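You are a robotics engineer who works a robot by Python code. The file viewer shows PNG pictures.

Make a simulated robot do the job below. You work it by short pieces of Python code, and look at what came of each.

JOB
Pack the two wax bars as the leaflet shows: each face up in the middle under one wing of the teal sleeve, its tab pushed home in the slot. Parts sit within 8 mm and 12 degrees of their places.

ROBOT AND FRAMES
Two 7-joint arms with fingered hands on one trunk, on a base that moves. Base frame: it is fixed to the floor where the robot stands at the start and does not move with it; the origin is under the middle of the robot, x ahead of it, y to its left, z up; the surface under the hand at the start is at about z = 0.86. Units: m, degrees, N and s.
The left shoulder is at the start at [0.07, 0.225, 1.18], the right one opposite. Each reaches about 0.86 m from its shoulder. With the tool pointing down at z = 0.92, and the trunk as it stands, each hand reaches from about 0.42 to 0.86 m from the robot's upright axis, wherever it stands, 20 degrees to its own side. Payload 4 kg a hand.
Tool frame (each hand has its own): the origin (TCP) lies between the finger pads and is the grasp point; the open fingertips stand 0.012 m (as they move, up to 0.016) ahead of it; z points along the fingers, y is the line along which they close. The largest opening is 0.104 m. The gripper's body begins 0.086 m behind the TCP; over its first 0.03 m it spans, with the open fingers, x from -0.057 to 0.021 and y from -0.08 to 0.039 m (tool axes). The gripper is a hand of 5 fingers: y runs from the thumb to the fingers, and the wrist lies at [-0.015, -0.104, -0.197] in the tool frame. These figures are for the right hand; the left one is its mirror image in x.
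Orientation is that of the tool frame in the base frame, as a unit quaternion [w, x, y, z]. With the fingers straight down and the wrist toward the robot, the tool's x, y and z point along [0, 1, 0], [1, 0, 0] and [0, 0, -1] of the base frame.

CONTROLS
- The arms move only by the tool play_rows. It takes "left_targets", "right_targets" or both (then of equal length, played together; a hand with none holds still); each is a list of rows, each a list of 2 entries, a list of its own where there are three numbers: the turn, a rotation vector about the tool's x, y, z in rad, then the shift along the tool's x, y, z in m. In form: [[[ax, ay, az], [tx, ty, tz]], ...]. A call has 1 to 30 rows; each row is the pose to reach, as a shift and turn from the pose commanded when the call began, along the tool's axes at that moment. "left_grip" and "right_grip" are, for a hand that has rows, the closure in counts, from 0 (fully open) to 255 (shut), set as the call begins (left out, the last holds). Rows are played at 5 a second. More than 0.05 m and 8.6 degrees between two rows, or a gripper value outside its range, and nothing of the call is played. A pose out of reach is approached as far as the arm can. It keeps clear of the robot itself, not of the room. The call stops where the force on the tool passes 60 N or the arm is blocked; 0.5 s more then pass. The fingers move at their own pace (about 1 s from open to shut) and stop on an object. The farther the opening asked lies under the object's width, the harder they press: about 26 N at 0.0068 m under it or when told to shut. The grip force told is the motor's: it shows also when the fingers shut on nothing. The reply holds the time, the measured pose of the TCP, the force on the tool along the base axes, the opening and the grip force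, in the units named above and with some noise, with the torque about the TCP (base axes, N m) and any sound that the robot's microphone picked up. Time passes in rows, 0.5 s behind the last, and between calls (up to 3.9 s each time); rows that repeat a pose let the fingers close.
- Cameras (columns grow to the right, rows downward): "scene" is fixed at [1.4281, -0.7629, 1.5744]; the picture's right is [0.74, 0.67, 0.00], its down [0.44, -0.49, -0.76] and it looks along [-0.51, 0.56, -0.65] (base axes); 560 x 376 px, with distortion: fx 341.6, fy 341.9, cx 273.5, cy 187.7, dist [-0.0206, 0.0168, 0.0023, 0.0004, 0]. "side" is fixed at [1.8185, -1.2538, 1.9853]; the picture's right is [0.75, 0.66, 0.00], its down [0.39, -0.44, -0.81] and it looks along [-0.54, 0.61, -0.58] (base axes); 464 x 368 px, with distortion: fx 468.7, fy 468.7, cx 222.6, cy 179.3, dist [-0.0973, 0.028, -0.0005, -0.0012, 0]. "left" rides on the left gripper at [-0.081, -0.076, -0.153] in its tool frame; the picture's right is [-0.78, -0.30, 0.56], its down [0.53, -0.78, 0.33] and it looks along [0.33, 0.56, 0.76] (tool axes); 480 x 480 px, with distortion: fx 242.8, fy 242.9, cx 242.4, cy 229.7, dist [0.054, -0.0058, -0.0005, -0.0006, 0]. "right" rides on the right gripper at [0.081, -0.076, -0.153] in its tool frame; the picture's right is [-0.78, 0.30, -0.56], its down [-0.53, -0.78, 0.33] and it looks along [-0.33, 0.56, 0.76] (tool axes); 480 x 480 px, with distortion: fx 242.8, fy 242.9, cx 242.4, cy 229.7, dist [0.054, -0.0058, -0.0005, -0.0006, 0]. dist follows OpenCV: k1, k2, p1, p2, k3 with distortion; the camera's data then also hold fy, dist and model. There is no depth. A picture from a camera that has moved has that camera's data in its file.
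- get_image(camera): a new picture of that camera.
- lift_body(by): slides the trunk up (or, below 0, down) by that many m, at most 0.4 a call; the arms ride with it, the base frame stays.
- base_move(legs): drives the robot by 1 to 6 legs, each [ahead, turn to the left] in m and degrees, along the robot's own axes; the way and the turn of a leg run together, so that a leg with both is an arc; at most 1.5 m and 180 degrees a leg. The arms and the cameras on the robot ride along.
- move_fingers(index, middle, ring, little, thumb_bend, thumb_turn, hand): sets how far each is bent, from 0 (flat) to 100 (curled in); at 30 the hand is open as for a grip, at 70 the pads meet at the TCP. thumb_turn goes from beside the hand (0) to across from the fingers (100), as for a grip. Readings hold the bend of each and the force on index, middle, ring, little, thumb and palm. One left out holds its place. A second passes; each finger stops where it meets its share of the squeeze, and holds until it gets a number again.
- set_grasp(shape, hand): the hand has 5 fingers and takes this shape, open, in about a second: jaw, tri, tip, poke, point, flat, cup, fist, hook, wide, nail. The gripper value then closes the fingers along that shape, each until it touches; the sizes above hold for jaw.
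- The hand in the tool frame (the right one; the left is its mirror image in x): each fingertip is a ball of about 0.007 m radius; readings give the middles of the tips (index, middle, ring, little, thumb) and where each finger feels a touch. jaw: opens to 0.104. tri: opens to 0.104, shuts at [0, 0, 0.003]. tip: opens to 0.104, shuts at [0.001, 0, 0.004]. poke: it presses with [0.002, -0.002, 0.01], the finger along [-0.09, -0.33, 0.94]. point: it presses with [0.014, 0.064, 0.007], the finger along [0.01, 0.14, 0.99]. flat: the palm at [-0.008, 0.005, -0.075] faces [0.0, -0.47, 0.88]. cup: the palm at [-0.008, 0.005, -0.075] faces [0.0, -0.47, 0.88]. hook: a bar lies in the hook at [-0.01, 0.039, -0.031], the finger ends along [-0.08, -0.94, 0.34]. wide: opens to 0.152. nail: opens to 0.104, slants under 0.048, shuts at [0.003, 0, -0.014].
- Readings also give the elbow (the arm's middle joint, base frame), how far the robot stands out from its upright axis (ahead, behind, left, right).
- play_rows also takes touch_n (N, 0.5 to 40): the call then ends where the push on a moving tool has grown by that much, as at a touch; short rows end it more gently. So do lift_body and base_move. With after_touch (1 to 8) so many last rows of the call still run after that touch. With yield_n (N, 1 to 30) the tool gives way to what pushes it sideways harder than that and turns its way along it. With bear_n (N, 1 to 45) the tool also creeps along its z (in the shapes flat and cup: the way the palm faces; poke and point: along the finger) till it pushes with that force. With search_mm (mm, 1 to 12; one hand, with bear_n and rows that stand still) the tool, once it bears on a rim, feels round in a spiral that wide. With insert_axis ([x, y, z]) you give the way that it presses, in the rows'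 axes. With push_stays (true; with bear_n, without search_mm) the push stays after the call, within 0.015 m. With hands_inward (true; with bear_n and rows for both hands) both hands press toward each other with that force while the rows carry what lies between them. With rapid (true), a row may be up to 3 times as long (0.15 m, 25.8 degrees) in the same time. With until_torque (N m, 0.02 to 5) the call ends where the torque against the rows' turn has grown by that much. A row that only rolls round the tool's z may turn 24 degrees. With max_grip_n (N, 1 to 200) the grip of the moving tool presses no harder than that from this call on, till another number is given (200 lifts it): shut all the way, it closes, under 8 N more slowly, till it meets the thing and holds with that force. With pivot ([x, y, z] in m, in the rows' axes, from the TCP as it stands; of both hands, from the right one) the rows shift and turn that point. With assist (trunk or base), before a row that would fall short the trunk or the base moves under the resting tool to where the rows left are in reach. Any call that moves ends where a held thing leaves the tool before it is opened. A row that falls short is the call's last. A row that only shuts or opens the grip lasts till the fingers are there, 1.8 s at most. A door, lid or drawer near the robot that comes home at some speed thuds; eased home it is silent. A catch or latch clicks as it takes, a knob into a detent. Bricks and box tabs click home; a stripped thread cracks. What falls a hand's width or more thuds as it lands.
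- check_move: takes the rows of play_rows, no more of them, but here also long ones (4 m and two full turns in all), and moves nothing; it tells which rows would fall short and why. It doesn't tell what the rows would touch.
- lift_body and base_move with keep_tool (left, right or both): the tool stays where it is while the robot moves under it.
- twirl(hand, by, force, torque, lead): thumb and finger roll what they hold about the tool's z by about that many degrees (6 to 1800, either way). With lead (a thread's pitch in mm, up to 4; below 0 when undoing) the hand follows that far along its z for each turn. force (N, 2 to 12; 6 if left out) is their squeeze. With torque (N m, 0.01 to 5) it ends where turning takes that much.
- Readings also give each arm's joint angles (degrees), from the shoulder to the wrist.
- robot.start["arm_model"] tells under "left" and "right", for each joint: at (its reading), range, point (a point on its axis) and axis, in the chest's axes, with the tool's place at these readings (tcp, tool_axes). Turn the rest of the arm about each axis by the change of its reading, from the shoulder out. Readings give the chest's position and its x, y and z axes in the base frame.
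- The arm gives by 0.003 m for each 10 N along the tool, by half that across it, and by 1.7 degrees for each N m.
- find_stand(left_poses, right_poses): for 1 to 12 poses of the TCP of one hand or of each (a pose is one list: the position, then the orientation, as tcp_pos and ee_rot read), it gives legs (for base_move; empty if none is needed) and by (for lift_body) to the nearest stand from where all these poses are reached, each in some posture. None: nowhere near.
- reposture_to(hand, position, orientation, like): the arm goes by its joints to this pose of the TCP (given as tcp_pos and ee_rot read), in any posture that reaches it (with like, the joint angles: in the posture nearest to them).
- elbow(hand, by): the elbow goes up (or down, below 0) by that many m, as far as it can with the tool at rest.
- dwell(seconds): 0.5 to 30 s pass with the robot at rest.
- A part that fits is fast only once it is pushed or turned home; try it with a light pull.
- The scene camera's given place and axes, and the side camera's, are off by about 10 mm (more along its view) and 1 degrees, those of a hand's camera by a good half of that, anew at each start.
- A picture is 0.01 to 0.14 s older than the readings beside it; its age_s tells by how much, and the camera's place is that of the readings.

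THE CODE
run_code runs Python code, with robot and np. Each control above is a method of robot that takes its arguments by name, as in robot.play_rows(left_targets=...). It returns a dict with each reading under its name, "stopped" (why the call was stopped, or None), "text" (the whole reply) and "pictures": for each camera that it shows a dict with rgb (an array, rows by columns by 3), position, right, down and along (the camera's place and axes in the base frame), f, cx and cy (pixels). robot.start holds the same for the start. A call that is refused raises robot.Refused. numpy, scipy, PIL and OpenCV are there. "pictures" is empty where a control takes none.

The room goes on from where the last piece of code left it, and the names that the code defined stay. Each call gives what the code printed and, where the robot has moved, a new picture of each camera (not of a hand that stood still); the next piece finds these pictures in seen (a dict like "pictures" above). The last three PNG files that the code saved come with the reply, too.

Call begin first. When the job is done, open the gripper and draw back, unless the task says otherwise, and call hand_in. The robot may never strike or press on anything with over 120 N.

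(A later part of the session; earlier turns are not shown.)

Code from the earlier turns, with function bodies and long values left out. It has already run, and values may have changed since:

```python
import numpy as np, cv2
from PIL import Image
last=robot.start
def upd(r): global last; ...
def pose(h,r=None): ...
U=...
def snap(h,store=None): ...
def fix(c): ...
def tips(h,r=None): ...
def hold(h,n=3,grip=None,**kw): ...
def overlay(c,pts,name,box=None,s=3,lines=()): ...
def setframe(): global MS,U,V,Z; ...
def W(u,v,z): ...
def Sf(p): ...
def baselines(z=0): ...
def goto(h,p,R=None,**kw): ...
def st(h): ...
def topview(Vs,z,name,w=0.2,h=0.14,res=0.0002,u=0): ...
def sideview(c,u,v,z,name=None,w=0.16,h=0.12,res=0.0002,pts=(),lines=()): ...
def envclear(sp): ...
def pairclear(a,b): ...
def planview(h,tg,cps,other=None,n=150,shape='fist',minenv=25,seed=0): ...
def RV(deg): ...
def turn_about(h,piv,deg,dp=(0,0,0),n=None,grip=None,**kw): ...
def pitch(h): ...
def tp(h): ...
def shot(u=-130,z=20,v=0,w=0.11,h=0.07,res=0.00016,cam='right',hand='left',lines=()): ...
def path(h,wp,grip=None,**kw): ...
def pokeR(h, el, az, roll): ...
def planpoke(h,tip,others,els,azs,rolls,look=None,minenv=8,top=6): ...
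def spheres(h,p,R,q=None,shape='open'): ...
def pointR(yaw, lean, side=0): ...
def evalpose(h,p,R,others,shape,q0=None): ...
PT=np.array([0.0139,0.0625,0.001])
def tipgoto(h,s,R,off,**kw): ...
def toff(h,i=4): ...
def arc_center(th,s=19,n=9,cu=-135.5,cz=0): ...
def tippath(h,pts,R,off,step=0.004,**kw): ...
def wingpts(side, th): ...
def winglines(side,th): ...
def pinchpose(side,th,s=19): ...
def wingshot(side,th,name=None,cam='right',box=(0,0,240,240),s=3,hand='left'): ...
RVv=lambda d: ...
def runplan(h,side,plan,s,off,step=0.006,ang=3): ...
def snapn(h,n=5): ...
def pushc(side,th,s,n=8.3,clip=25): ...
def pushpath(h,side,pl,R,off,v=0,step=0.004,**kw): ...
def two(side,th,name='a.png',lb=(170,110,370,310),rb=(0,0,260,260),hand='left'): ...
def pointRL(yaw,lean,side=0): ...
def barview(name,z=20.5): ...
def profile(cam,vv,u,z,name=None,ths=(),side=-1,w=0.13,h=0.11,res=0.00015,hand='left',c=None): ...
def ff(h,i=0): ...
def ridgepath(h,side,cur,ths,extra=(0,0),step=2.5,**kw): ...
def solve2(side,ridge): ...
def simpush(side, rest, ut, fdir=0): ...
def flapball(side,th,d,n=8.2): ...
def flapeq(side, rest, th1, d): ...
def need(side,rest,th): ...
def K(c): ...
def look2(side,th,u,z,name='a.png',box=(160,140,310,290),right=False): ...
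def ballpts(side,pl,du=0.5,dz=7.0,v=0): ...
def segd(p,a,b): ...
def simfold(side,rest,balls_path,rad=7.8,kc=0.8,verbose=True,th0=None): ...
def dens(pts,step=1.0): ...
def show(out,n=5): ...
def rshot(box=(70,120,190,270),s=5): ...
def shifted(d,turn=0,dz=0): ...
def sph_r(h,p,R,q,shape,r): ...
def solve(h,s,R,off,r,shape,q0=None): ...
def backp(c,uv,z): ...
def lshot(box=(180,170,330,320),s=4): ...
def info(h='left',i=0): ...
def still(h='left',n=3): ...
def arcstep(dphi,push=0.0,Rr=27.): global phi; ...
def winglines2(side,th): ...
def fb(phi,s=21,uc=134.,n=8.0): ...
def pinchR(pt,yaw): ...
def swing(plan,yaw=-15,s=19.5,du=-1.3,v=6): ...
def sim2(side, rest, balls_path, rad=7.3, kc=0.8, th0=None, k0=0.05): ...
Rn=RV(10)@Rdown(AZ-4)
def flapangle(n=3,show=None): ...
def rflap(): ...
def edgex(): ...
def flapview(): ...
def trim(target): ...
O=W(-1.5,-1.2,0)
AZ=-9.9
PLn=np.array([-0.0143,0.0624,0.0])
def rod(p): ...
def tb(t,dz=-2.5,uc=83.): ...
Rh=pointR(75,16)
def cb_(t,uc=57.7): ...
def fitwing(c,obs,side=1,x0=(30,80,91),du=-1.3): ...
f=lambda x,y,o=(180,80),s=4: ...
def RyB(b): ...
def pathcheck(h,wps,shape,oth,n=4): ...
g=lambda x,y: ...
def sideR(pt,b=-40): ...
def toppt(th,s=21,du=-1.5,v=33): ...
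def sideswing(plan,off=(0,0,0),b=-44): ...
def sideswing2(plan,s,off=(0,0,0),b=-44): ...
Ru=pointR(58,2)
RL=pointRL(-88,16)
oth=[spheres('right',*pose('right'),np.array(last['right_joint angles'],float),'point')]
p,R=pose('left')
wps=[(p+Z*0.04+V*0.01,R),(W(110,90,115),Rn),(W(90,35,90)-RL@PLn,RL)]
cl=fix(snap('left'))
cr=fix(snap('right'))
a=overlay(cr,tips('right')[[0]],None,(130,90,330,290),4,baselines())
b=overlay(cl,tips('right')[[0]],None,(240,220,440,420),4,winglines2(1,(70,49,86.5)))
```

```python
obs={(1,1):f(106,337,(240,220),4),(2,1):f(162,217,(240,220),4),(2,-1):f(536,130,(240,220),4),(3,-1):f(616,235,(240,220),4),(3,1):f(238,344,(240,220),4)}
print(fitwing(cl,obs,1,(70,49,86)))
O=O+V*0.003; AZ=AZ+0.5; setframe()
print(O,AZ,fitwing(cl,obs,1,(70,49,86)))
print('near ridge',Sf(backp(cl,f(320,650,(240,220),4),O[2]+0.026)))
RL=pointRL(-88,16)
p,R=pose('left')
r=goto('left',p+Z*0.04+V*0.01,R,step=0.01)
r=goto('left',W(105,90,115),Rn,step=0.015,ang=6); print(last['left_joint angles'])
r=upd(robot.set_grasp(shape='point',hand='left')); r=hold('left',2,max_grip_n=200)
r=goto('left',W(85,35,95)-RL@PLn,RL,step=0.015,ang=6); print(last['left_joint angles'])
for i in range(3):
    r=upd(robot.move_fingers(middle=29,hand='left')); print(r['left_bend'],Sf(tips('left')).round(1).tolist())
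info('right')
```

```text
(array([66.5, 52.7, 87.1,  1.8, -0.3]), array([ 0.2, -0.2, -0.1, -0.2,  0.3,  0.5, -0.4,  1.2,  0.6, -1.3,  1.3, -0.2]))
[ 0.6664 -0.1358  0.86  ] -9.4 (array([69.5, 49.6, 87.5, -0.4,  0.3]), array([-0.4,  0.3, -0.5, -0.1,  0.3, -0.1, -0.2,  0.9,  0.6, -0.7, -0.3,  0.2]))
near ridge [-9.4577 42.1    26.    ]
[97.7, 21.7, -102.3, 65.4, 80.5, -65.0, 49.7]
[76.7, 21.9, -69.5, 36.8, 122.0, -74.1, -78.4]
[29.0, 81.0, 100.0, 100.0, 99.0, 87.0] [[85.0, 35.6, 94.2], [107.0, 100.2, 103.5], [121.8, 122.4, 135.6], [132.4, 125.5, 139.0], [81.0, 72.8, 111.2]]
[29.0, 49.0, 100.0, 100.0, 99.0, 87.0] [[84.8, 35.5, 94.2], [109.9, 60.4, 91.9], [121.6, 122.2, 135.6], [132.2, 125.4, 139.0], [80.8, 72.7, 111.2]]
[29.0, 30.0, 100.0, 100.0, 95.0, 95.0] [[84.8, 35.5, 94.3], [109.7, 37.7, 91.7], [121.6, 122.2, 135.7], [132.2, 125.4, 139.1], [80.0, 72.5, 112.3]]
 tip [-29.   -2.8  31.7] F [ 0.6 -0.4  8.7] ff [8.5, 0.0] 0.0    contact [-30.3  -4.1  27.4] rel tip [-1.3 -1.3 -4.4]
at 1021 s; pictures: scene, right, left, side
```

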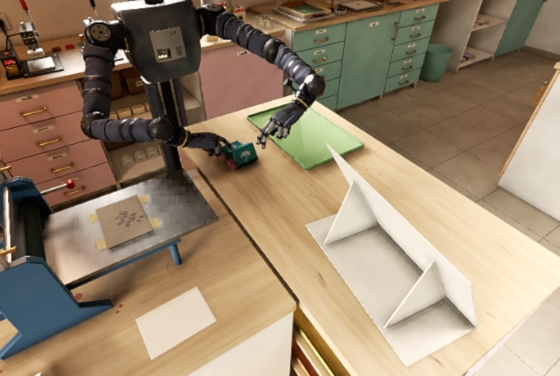

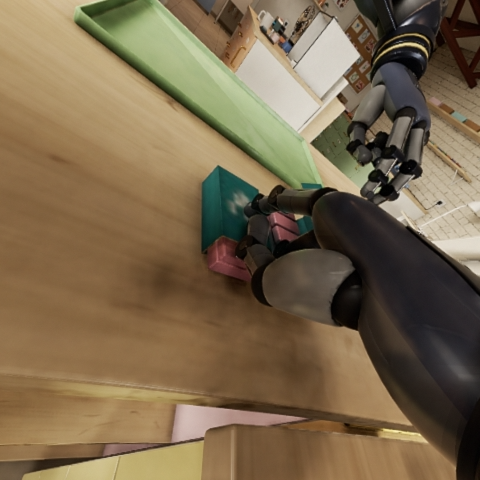

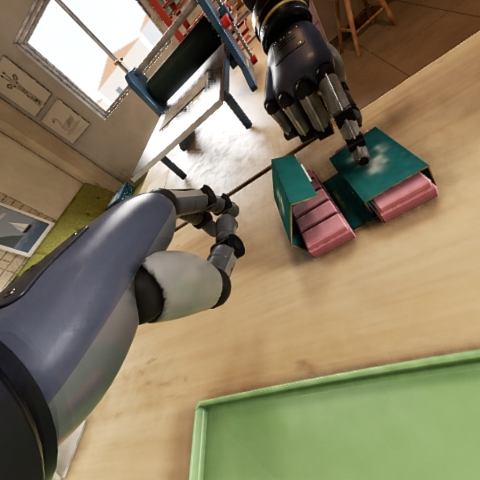

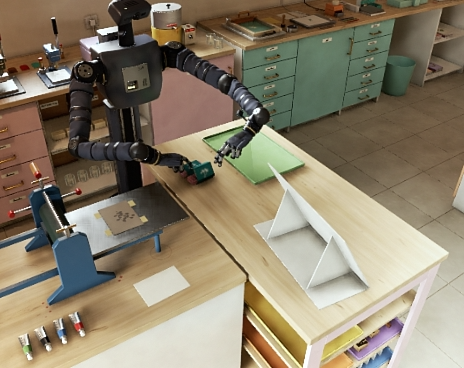

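```python
def cb2(t,v=22,dz=-1.0):
    c=cb_(t); return (c[0],v,c[2]+dz)
oth=[spheres('right',*pose('right'),np.array(last['right_joint angles'],float),'point')]
pathcheck('left',[(W(*s)-RL@PLn,RL) for s in [(82,22,60),(82,22,24),cb2(96),(35,22,60),(25,15,33)]],'point',oth)
r=tippath('left',[(83,22,70),(82,22,26)],RL,PLn,step=0.006); r=hold('left',2); info('left')
for t in (68,74,80):
    r=tipgoto('left',cb2(t),RL,PLn,step=0.0015); r=hold('left',2); print(t,np.round(cb2(t),1),end=''); info('left')
look2(1,(80,49.6,87.5),40,40,box=(190,140,340,290))
```

```text
[94. 82. 43.] [ 74.  20. -70.  36. 122. -71. -81.] env,pair,margin,err [45, 99, 34, 0]
[94. 82.  7.] [ 72.  17. -69.  30. 122. -71. -86.] env,pair,margin,err [9, 98, 28, 0]
[75. 82.  8.] [ 69.  23. -70.  43. 121. -67. -80.] env,pair,margin,err [9, 87, 32, 0]
[47. 82. 43.] [ 70.  31. -71.  60. 120. -63. -70.] env,pair,margin,err [19, 67, 43, 0]
[37. 75. 16.] [ 67.  31. -71.  61. 119. -61. -71.] env,pair,margin,err [14, 50, 44, 0]
 tip [82.9 23.2 25.3] F [-0.7 -0.7 -0.8] ff [0.0, 0.0] 0.0 
68 [74.9 22.  23.3] tip [73.4 22.8 21.3] F [ 0.3 -0.2 -0.1] ff [0.3, 0.0] 0.0    contact [67.6 23.5 24.1] rel tip [-5.8  0.7  2.8]
74 [72.4 22.  24.2] tip [75.4 22.6 24.1] F [0.2 0.  0.7] ff [0.5, 0.0] 0.1    contact [69.7 22.5 25. ] rel tip [-5.7 -0.1  0.9]
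80 [69.8 22.  24.8] tip [70.9 22.7 24.4] F [ 1.7 -0.5 -0.3] ff [1.9, 0.0] 0.0    contact [66.1 22.3 24.7] rel tip [-4.8 -0.4  0.4]
at 1030 s; pictures: scene, left, side, a.png
```

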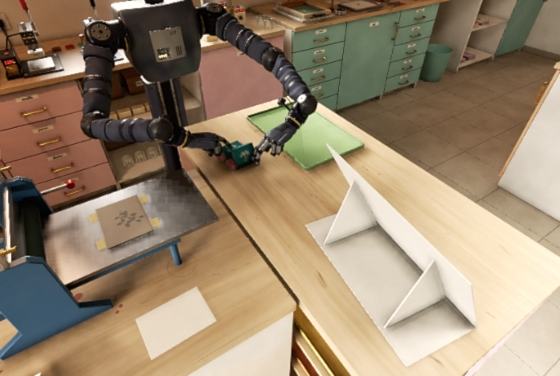

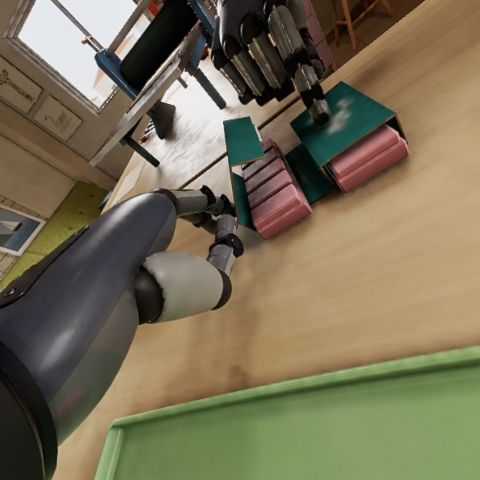

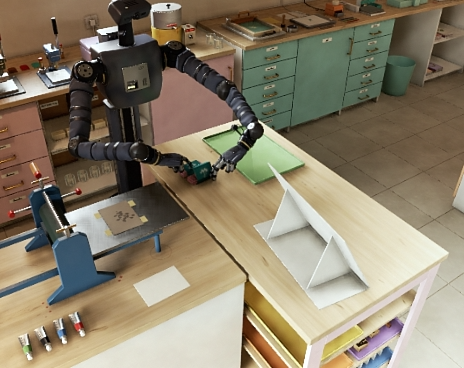

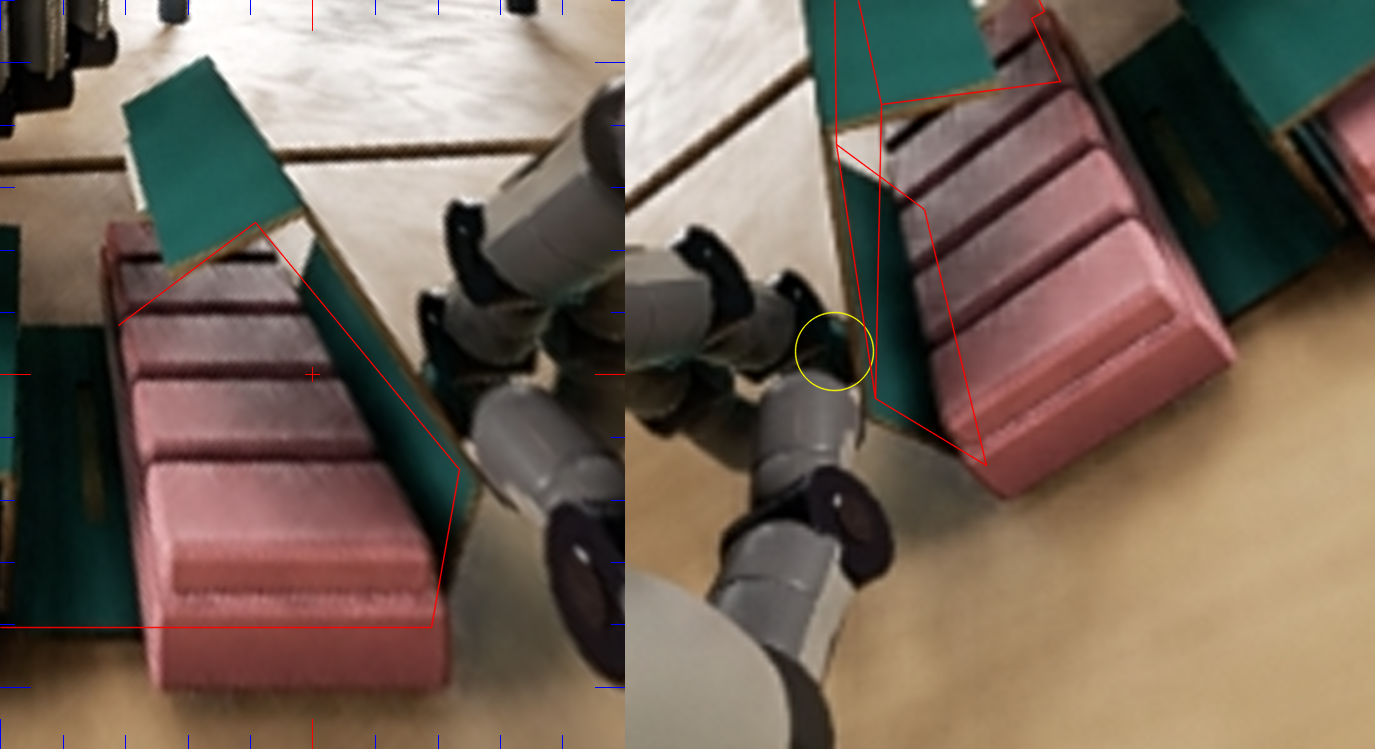

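```python
for s in [(67.5,22,25),(65,22,25.5),(62.5,22,25.8)]:
    r=tipgoto('left',s,RL,PLn,step=0.001); r=hold('left',2); print(s,end=''); info('left')
info('right')
look2(1,(88,49.6,87.5),40,40,box=(190,110,340,260))
```

```text
(67.5, 22, 25) tip [69.9 22.1 27.1] F [ 1.7  0.6 -0.1] ff [1.6, 0.0] 0.0    contact [64.3 21.1 27.5] rel tip [-5.6 -1.   0.4]
(65, 22, 25.5) tip [68.2 20.7 24.3] F [1.5 0.1 1.5] ff [2.4, 0.1] 0.0    contact [62.4 21.5 25.4] rel tip [-5.7  0.7  1.1]
(62.5, 22, 25.8) tip [64.1 20.6 26.4] F [2.4 0.1 0.9] ff [2.2, 0.0] 0.0    contact [58.9 21.5 27.1] rel tip [-5.1  1.   0.7]
 tip [-29.6  -3.5  31.6] F [-1.4  0.5  7.9] ff [8.8, 0.0] 0.0    contact [-29.9  -3.7  26.8] rel tip [-0.2 -0.2 -4.8]
at 1034 s; pictures: scene, left, side, a.png
```

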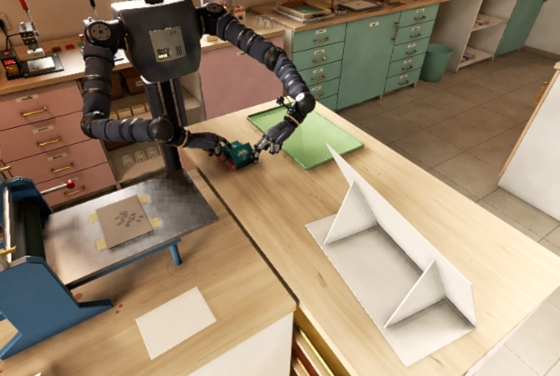

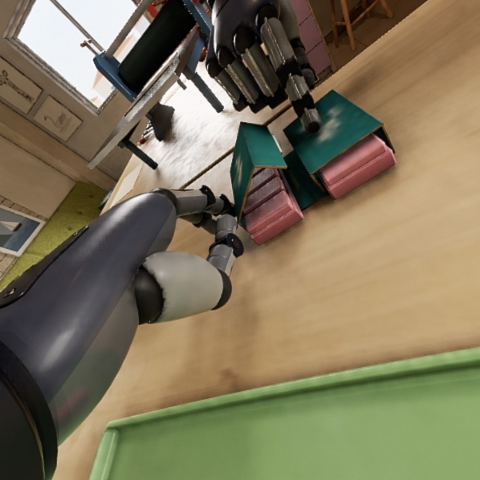

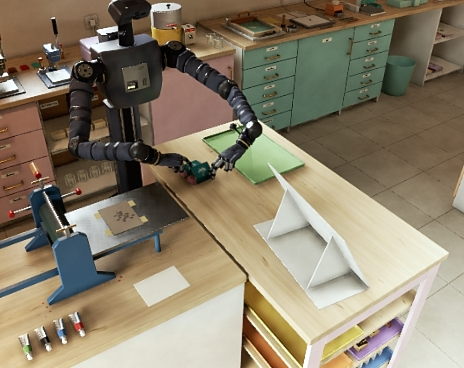

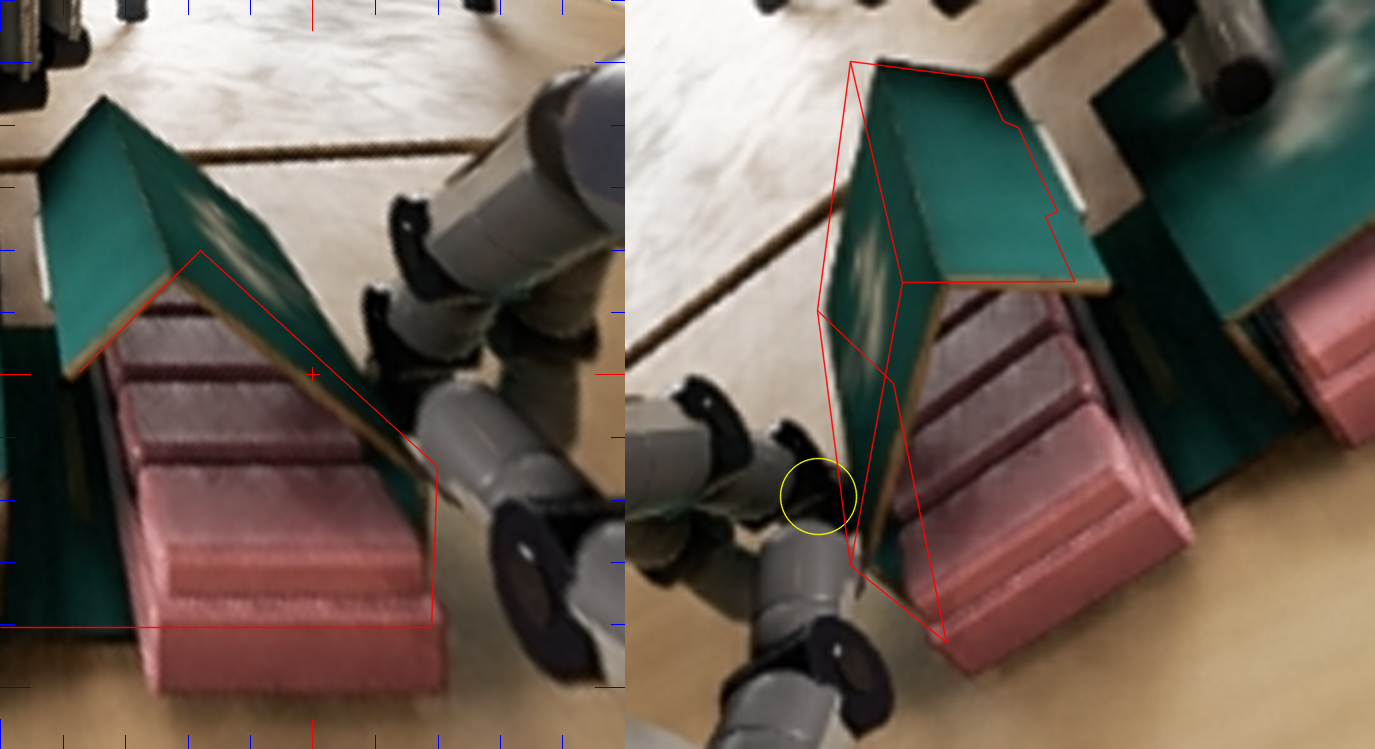

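```python
r=tipgoto('left',(74,22,27),RL,PLn,step=0.002); r=hold('left',3); info('left')
look2(1,(82,52,87.5),35,40,box=(190,110,340,260))
```

```text
tip [72.7 22.4 28. ] F [0.3 0.7 0.5] ff [0.1, 0.1] 0.0
at 1037 s; pictures: scene, left, side, a.png
```

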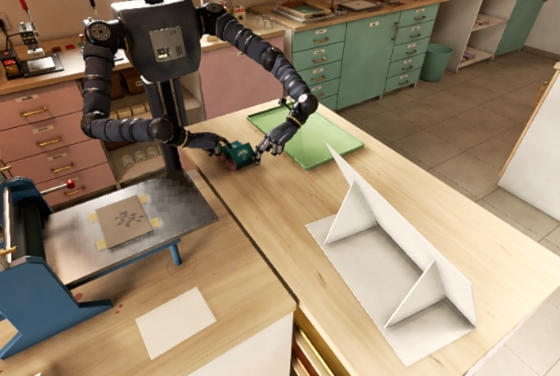

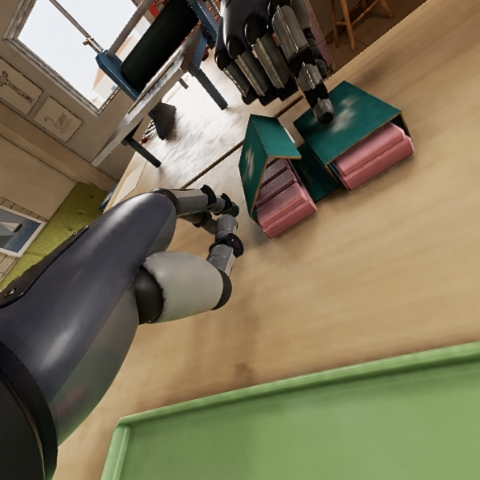

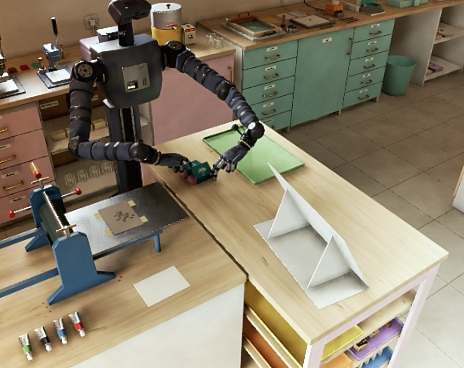

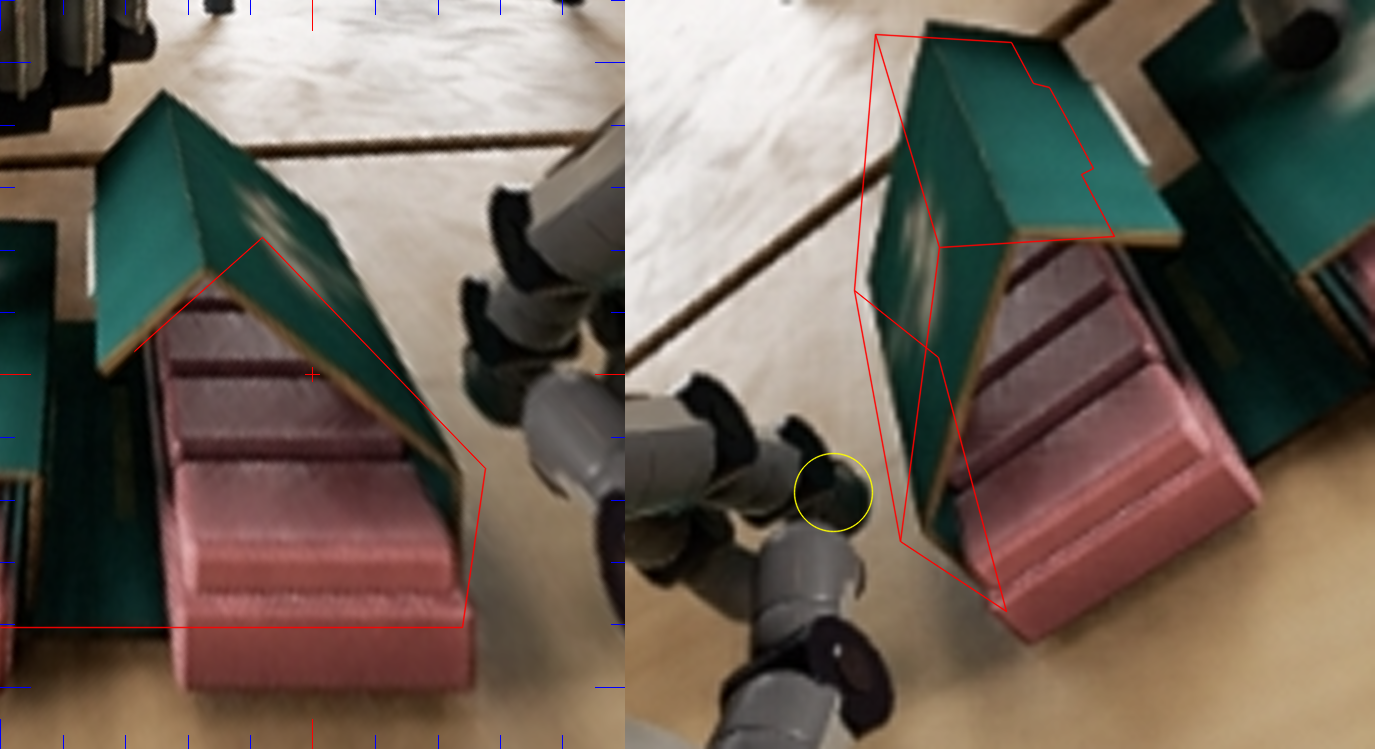

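```python
cl=fix(snap('left'))
g=lambda x,y:f(x-625,y,(190,110),5)
for nm,px,z in [('slot -v',(1180,262),1),('slot +v',(1237,365),1),('near ridge +v',(1300,277),26),('near ridge -v',(1142,63),26),('bar inner bottom',(1262,503),1),('bar outer bottom',(1030,643),1)]:
    print(nm,Sf(backp(cl,g(*px),O[2]+z/1000)).round(1))
obs={(1,1):g(924,535),(2,1):g(1013,235),(2,-1):g(928,22),(3,-1):g(1060,42),(3,1):g(1183,237),(1,-1):g(870,277)}
print(fitwing(cl,obs,1,(89,52,86)))
r=tippath('left',[(76,22,50),(66,20,75)],RL,PLn,step=0.006)
r=upd(robot.set_grasp(shape='point',hand='left')); r=hold('left',3); print(r['left_bend'],Sf(tips('left')).round(1).tolist())
def topball(phi,s,corner=(58.3,25.5),v=14,rad=6.0):
    a=np.radians(phi); return (corner[0]+s*np.cos(a)+rad*np.sin(a),v,corner[1]+s*np.sin(a)-rad*np.cos(a))
print(np.round(topball(141,42),1))
r=tippath('left',[(40,16,72),topball(134,42)],RL,PLn,step=0.004); r=hold('left',2); info('left')
look2(1,(90,51,87.5),35,40,box=(190,140,340,290))
```

```text
slot -v [  4.8 -13.8   1. ]
slot +v [ 5.5 22.2  1. ]
near ridge +v [-8.8 45.2 26. ]
near ridge -v [ -8.6 -38.5  26. ]
bar inner bottom [12.6 53.9  1. ]
bar outer bottom [55.6 53.4  1. ]
(array([89. , 51.9, 85.1,  0.9, -0.4]), array([-0.2, -0.9, -0.2, -0.1, -0.1,  0.3,  0.5,  0.1, -0.1, -0. ,  0.1,  0.5,  0.7, -0.3]))
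[29.0, 100.0, 100.0, 100.0, 99.0, 87.0] [[65.7, 20.7, 73.3], [87.8, 104.8, 109.8], [103.0, 107.7, 114.4], [113.6, 110.8, 117.8], [61.4, 58.2, 90.8]]
[29.4 14.  56.6]
 tip [34.3 13.2 58.6] F [1.4 0.3 0.2] ff [0.0, 0.1] 0.0
at 1044 s; pictures: scene, left, side, a.png
```

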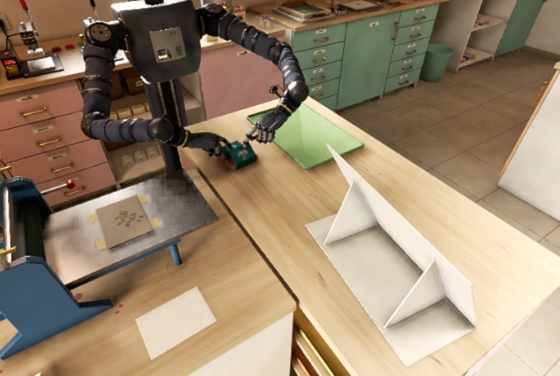

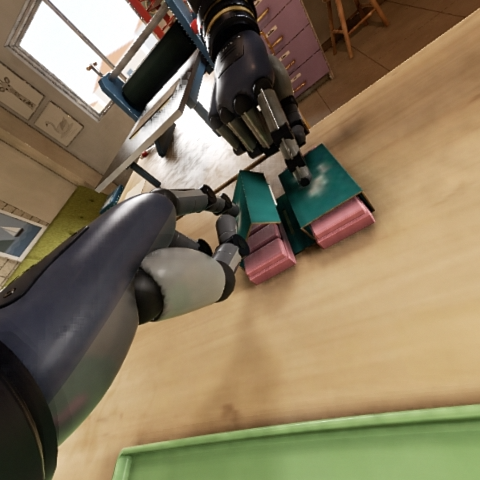

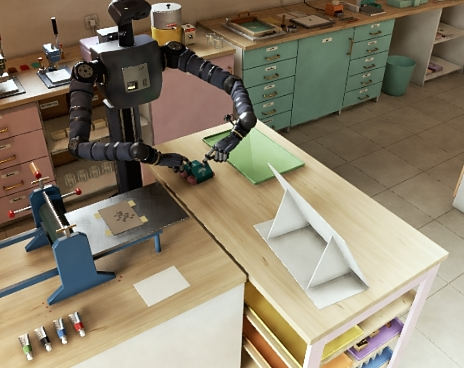

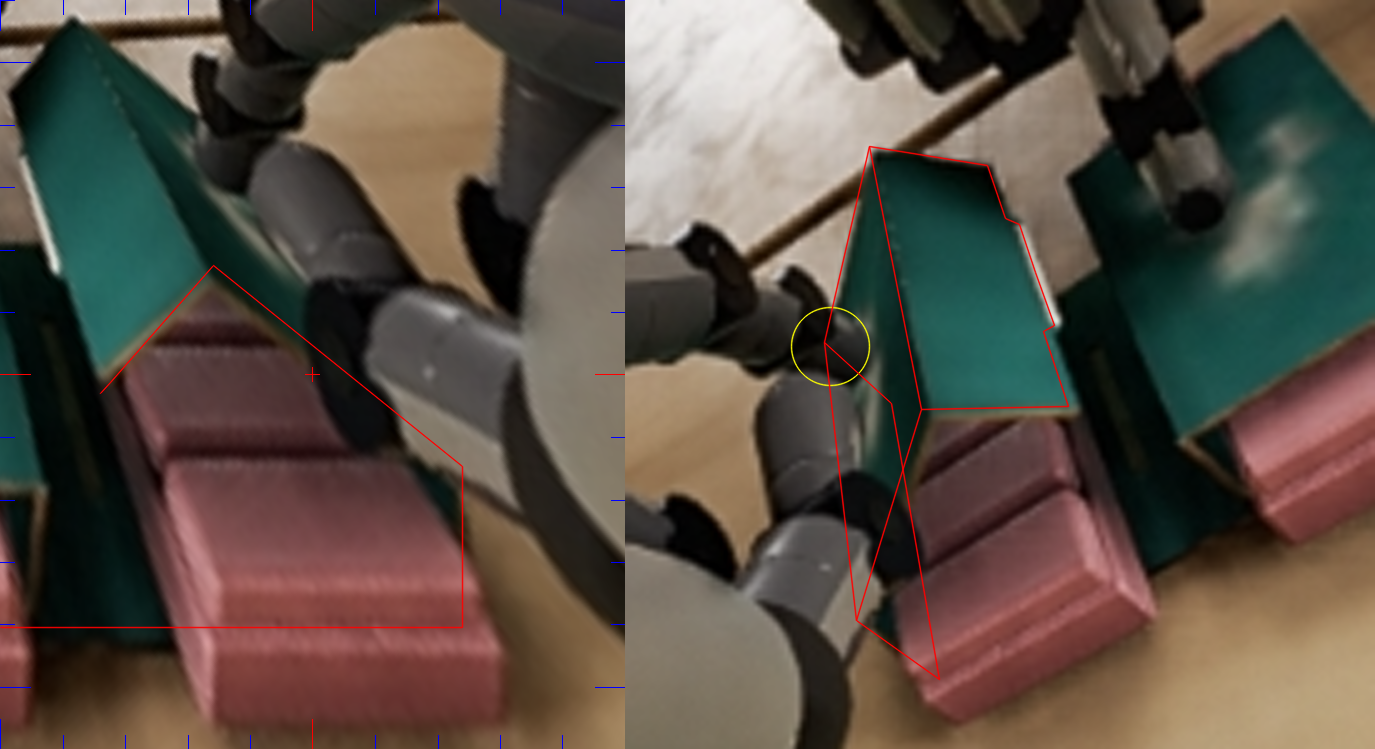

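```python
oth=[spheres('right',*pose('right'),np.array(last['right_joint angles'],float),'point')]
q=wingpts(1,(89,51.9,85.1)); q[:,0]-=1.3; print(q.round(1))
d=(q[3]-q[2])/25; nrm=np.array([d[1],-d[0]]); print(d,nrm)
b0=q[2]+d*19+nrm*10; print(b0)
pts=[(30,22,72),(5,22,70),(b0[0],22,b0[1])]
pathcheck('left',[(W(*s)-RL@PLn,RL) for s in pts],'point',oth)
```

```text
[[57.7 -0.4]
 [58.1 25.3]
 [18.3 57.6]
 [ 1.  39.7]
 [-0.7 37.9]]
[-0.6947 -0.7193] [-0.7193  0.6947]
[-2.0546 50.9289]
[42. 82. 55.] [ 72.  33. -73.  62. 121. -63. -68.] env,pair,margin,err [43, 64, 43, 0]
[17. 82. 53.] [ 70.  37. -73.  71. 120. -59. -65.] env,pair,margin,err [55, 51, 43, 0]
[10. 82. 34.] [ 68.  37. -74.  72. 120. -57. -66.] env,pair,margin,err [36, 39, 44, 0]
at 1044 s; pictures: none, as the robot has not moved
```

```python
r=tippath('left',[(33,22,70),(5,22,70),(b0[0]-1,22,b0[1]+1)],RL,PLn,step=0.005); r=hold('left',3); info('left')
look2(1,(89,51.9,85.1),25,40,box=(160,150,310,300),right=True)
```

```text
tip [-5.  22.4 52.4] F [-0.1 -0.4  0.1] ff [0.0, 0.0] 0.0
at 1047 s; pictures: scene, right, left, side, a.png
```

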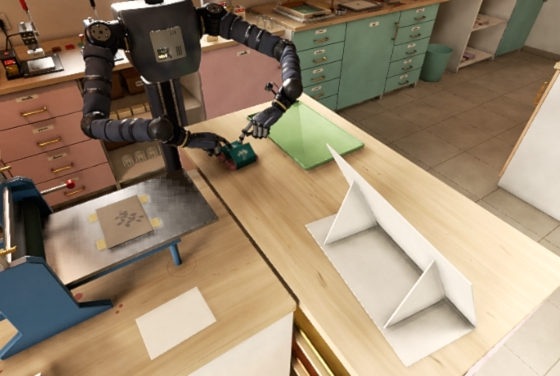

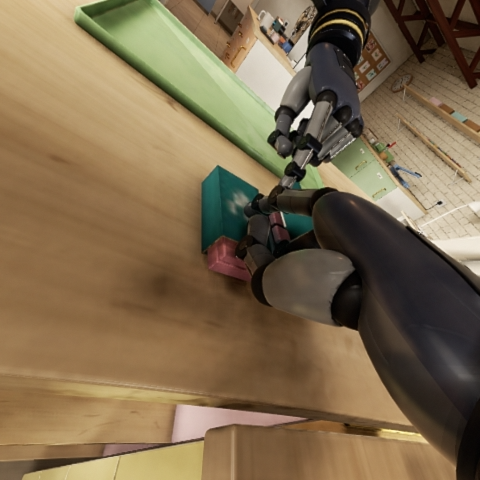

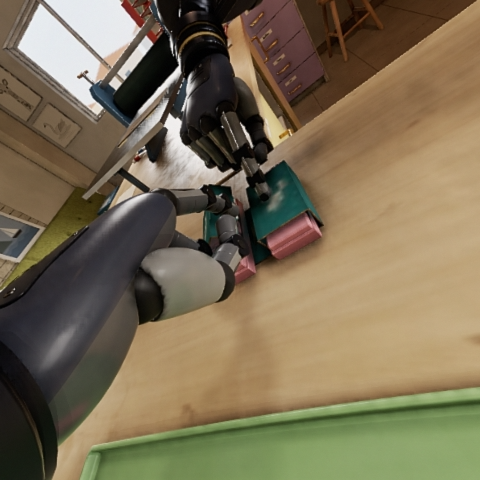

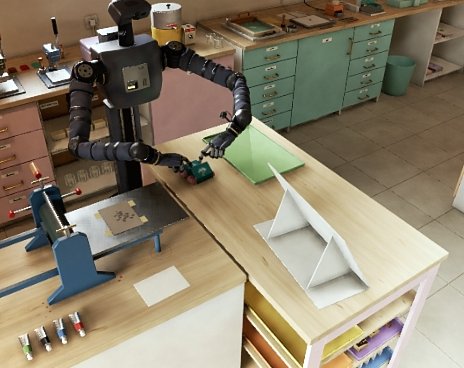

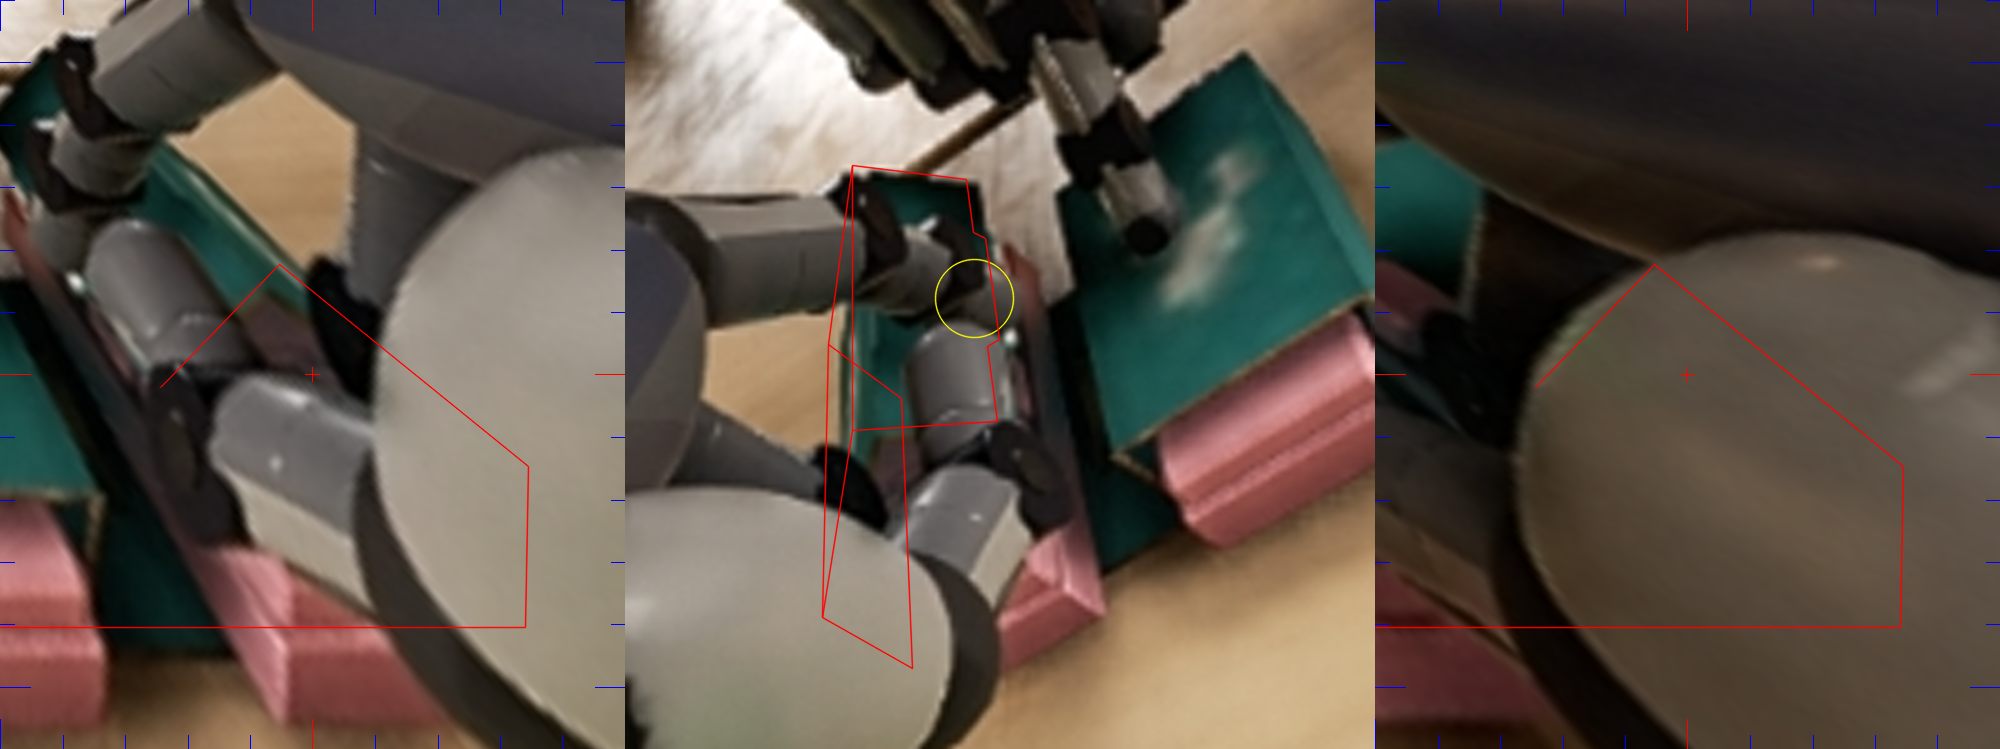

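```python
def nudge(h,duz,dv=0,n=2,**kw):
    p,R=pose(h); d=(U*duz[0]+V*dv+Z*duz[1])/1000; t=(R.T@d)
    k=max(1,int(np.ceil(np.linalg.norm(d)/0.0015)))
    rows=[[[0,0,0],(t*(i+1)/k).tolist()] for i in range(k)]+[[[0,0,0],t.tolist()]]*n
    return upd(robot.play_rows(**{h+'_targets':rows},**kw))
ims=[]
def crop():
    cl=fix(snap('left')); ls=[]
    for tf in (85,92,99):
        q=wingpts(1,(89,51.9,tf)); q[:,0]-=1.3
        ls.append(np.array([W(q[2][0],-42,q[2][1]),W(q[3][0],-39,q[3][1]),W(q[3][0],-17,q[3][1])]))
    return overlay(cl,[],None,(192,172,252,232),8,ls)
ims.append(crop())
for st_ in (4,1,1,1):
    r=nudge('left',-nrm*st_); info('left'); ims.append(crop())
Image.fromarray(np.hstack(ims)).save('a.png')
```

```text
 tip [-3.4 22.  50.7] F [-0.3 -1.1  0. ] ff [0.0, 0.1] 0.0 
 tip [-2.1 22.9 50.4] F [ 0.4  0.2 -0.2] ff [0.1, 0.0] 0.0 
 tip [-1.3 22.6 49.2] F [ 0.4 -0.1 -0.4] ff [0.0, 0.1] 0.0 
 tip [-1.1 22.7 48.8] F [0.1 0.3 0.7] ff [0.1, 0.0] 0.0
at 1051 s; pictures: scene, right, left, side
```

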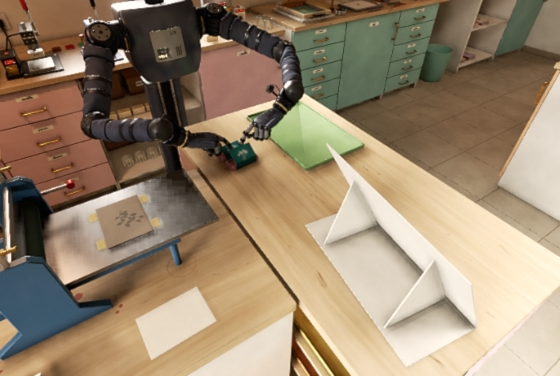

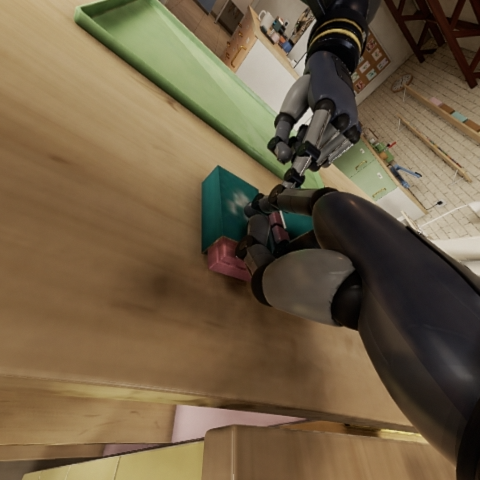

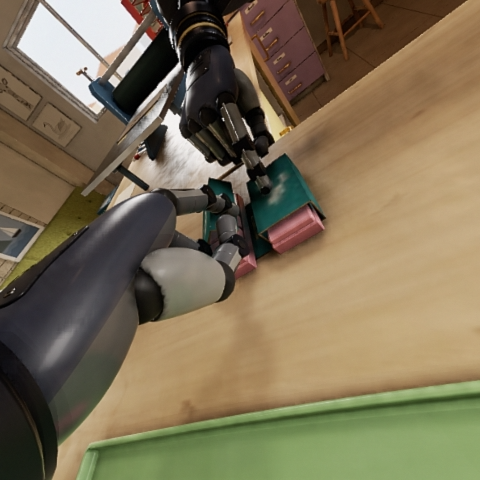

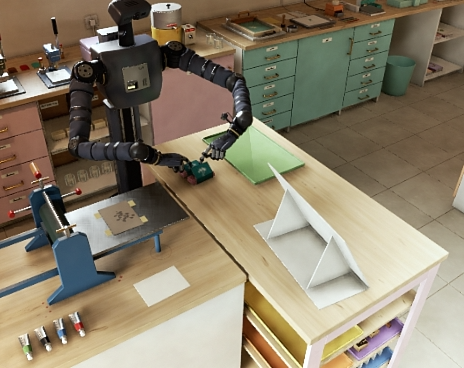

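```python
Image.fromarray(np.hstack([ims[0],ims[2],ims[4]])).save('a.png')
```

```text
at 1051 s; pictures: a.png
```

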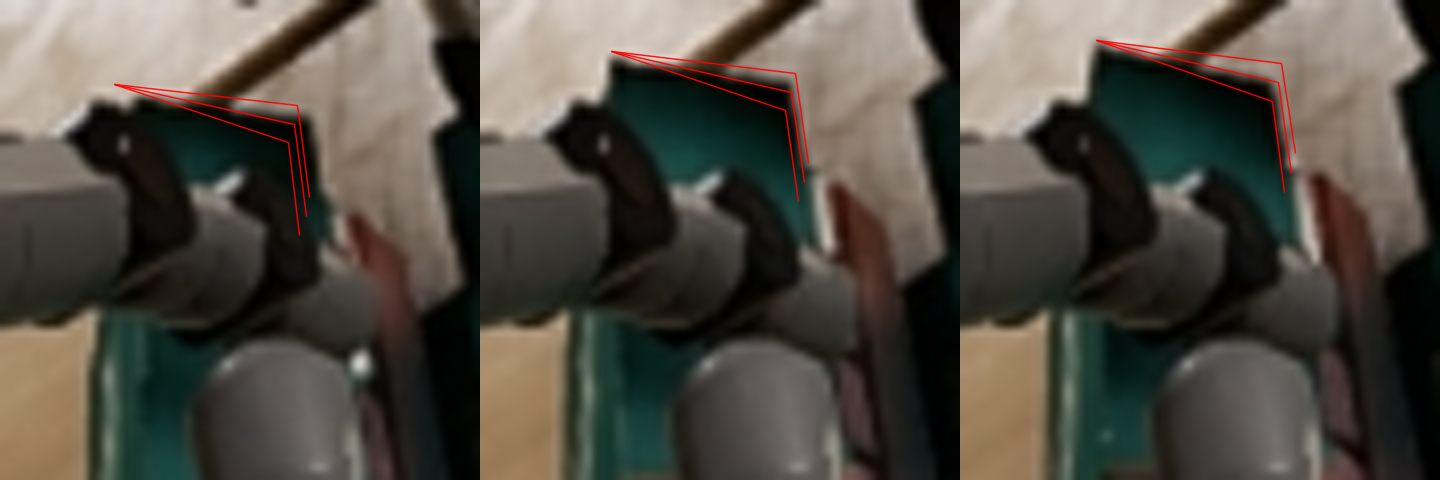

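```python
r=nudge('left',nrm*5); info('left'); a=crop()
r=tippath('left',[(-3,22,70),(30,22,74),(55,20,60)],RL,PLn,step=0.006); r=hold('left',3); info('left')
cl=fix(snap('left'))
b=overlay(cl,[],None,(210,130,340,290),5,[])
c=profile('left',42,35,35,None,[(89,52,92)],side=1,w=0.1,h=0.128,res=0.00016,c=cl)
A=np.zeros((800,480,3),np.uint8); A[:480]=a
print(b.shape,c.shape)
Image.fromarray(np.hstack([b[:799],c[:799],A[:799]])).save('a.png')
```

```text
tip [-3.9 23.5 51.3] F [-0.3  0.6 -0.1] ff [0.1, 0.0] 0.0 
 tip [53.6 20.3 60.3] F [-0.4 -0.6  0.4] ff [0.1, 0.1] 0.1 
(800, 650, 3) (800, 625, 3)
at 1056 s; pictures: scene, right, left, side, a.png
```

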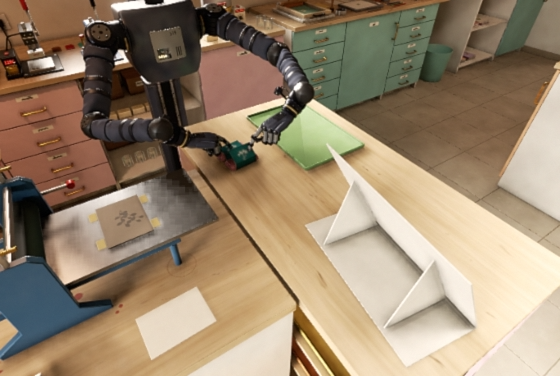

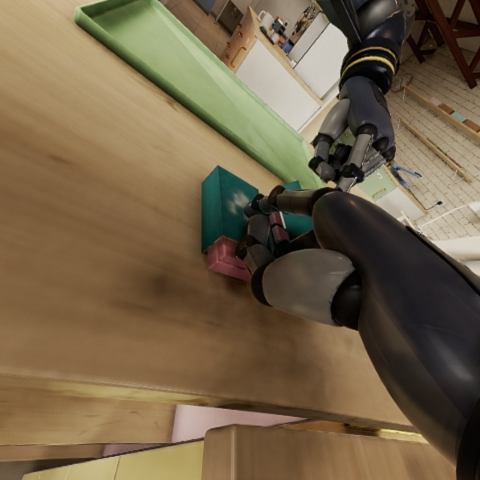

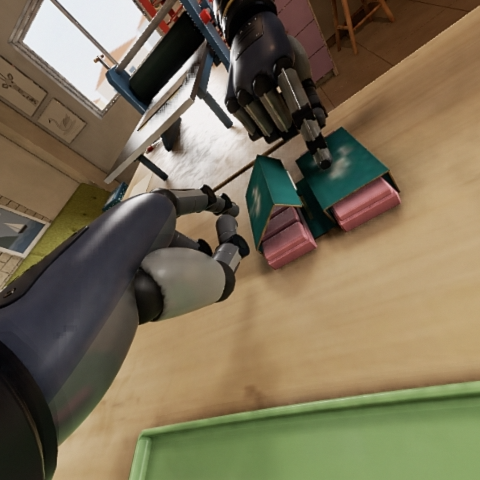

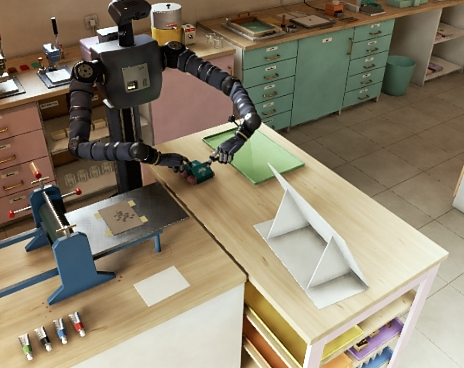

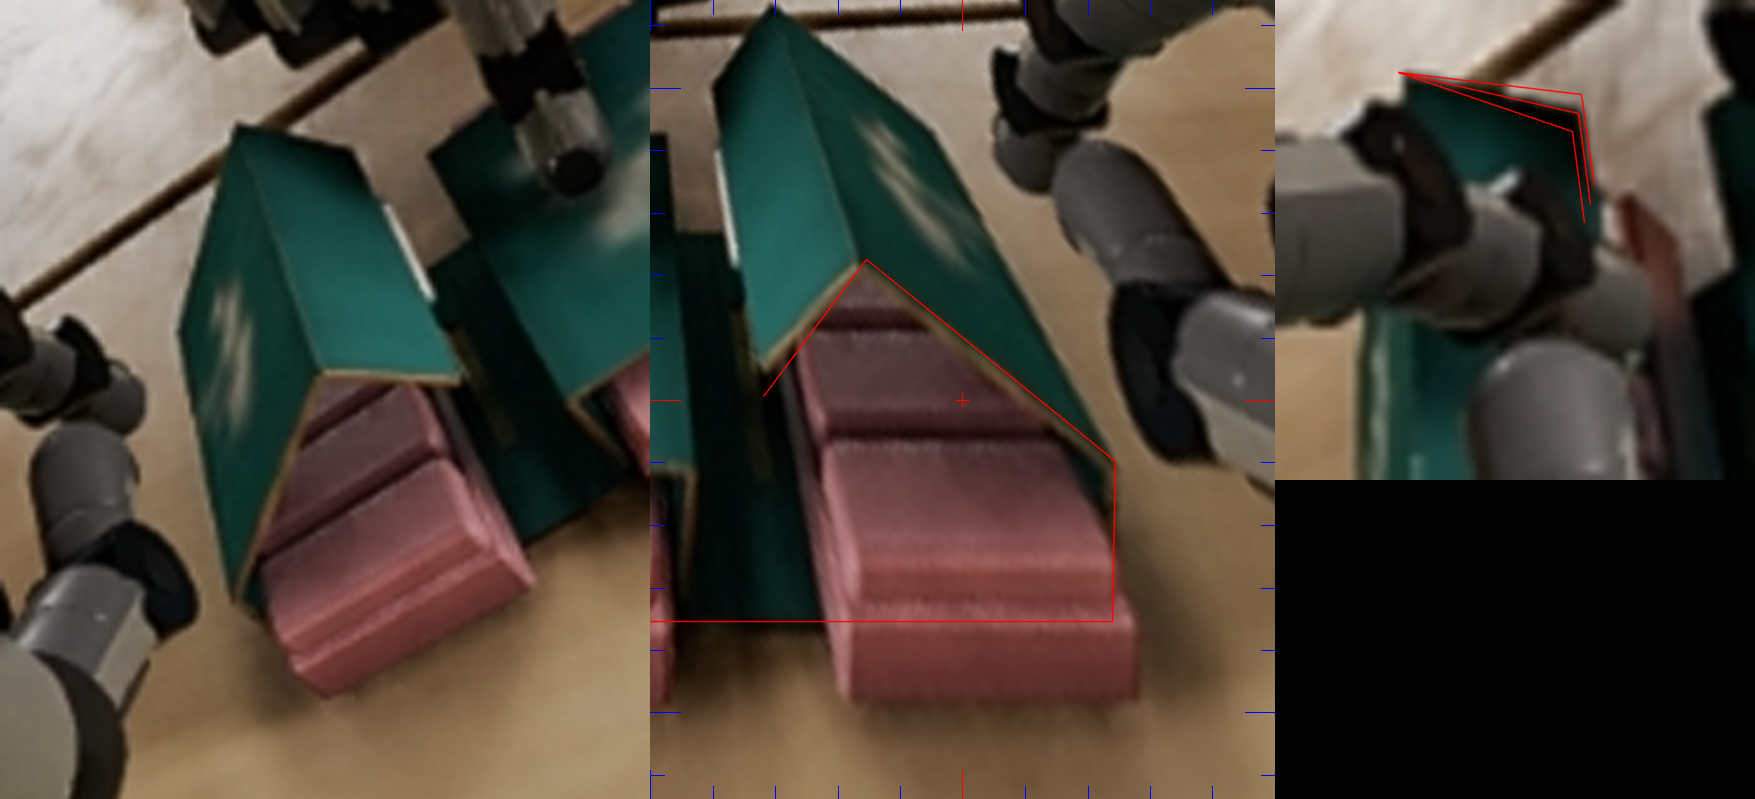

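```python
g=lambda x,y:f(x,y,(210,130),5)
obs={(1,1):g(235,598),(2,1):g(321,373),(2,-1):g(237,125),(3,-1):g(354,149),(3,1):g(461,382),(1,-1):g(179,333)}
print(fitwing(cl,obs,1,(89,52,86)))
for nm,px,z in [('slot -v',(455,330),0.5),('slot +v',(509,446),0.5),('near ridge +v',(570,403),26),('near ridge -v',(428,157),26),('near flap bottom',(622,462),1)]:
    print(nm,Sf(backp(cl,g(*px),O[2]+z/1000)).round(1))
```

```text
(array([88.1, 53.2, 90.6,  0.3, -0.3]), array([-0.3,  0.1, -0.4, -0.1,  0.1, -0.1,  0.2,  0.5,  0.1, -0.3,  0.2, -0.2,  0.2, -0.2]))
slot -v [  6.6 -17.3   0.5]
slot +v [ 7.  20.7  0.5]
near ridge +v [-8.5 44.8 26. ]
near ridge -v [ -7.8 -38.8  26. ]
near flap bottom [-9.  38.6  1. ]
at 1056 s; pictures: none, as the robot has not moved
```

```python
C=(58.5,25.5)
r=tippath('left',[topball(128,39,C,14),topball(137,38,C,14)],RL,PLn,step=0.004); r=hold('left',2); info('left')
for ph,s in [(145,37),(153,35.5),(160,34)]:
    r=tipgoto('left',topball(ph,s,C,14),RL,PLn,step=0.0015); r=hold('left',2); print(ph,np.round(topball(ph,s,C,14),1),end=''); info('left')
cl=fix(snap('left'))
b=overlay(cl,[],None,(210,140,320,290),5,[])
c=profile('left',42,30,30,None,[(89,71,90.5)],side=1,w=0.1,h=0.12,res=0.00016,c=cl)
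Image.fromarray(np.hstack([b[:749],c[:749]])).save('a.png')
```

```text
tip [35.9 12.6 55.7] F [0.2 0.3 0.5] ff [0.0, 0.1] 0.0 
145 [31.6 14.  51.6] tip [29.8 14.9 51.4] F [-0.3 -0.6 -1. ] ff [0.1, 0.0] 0.1 
153 [29.6 14.  47. ] tip [28.5 13.8 47.5] F [ 0.8 -0.8  0.6] ff [0.1, 0.0] 0.0 
160 [28.6 14.  42.8] tip [30.1 14.2 43. ] F [-0.1  0.4 -0.6] ff [0.2, 0.1] 0.0
at 1065 s; pictures: scene, right, left, side, a.png
```

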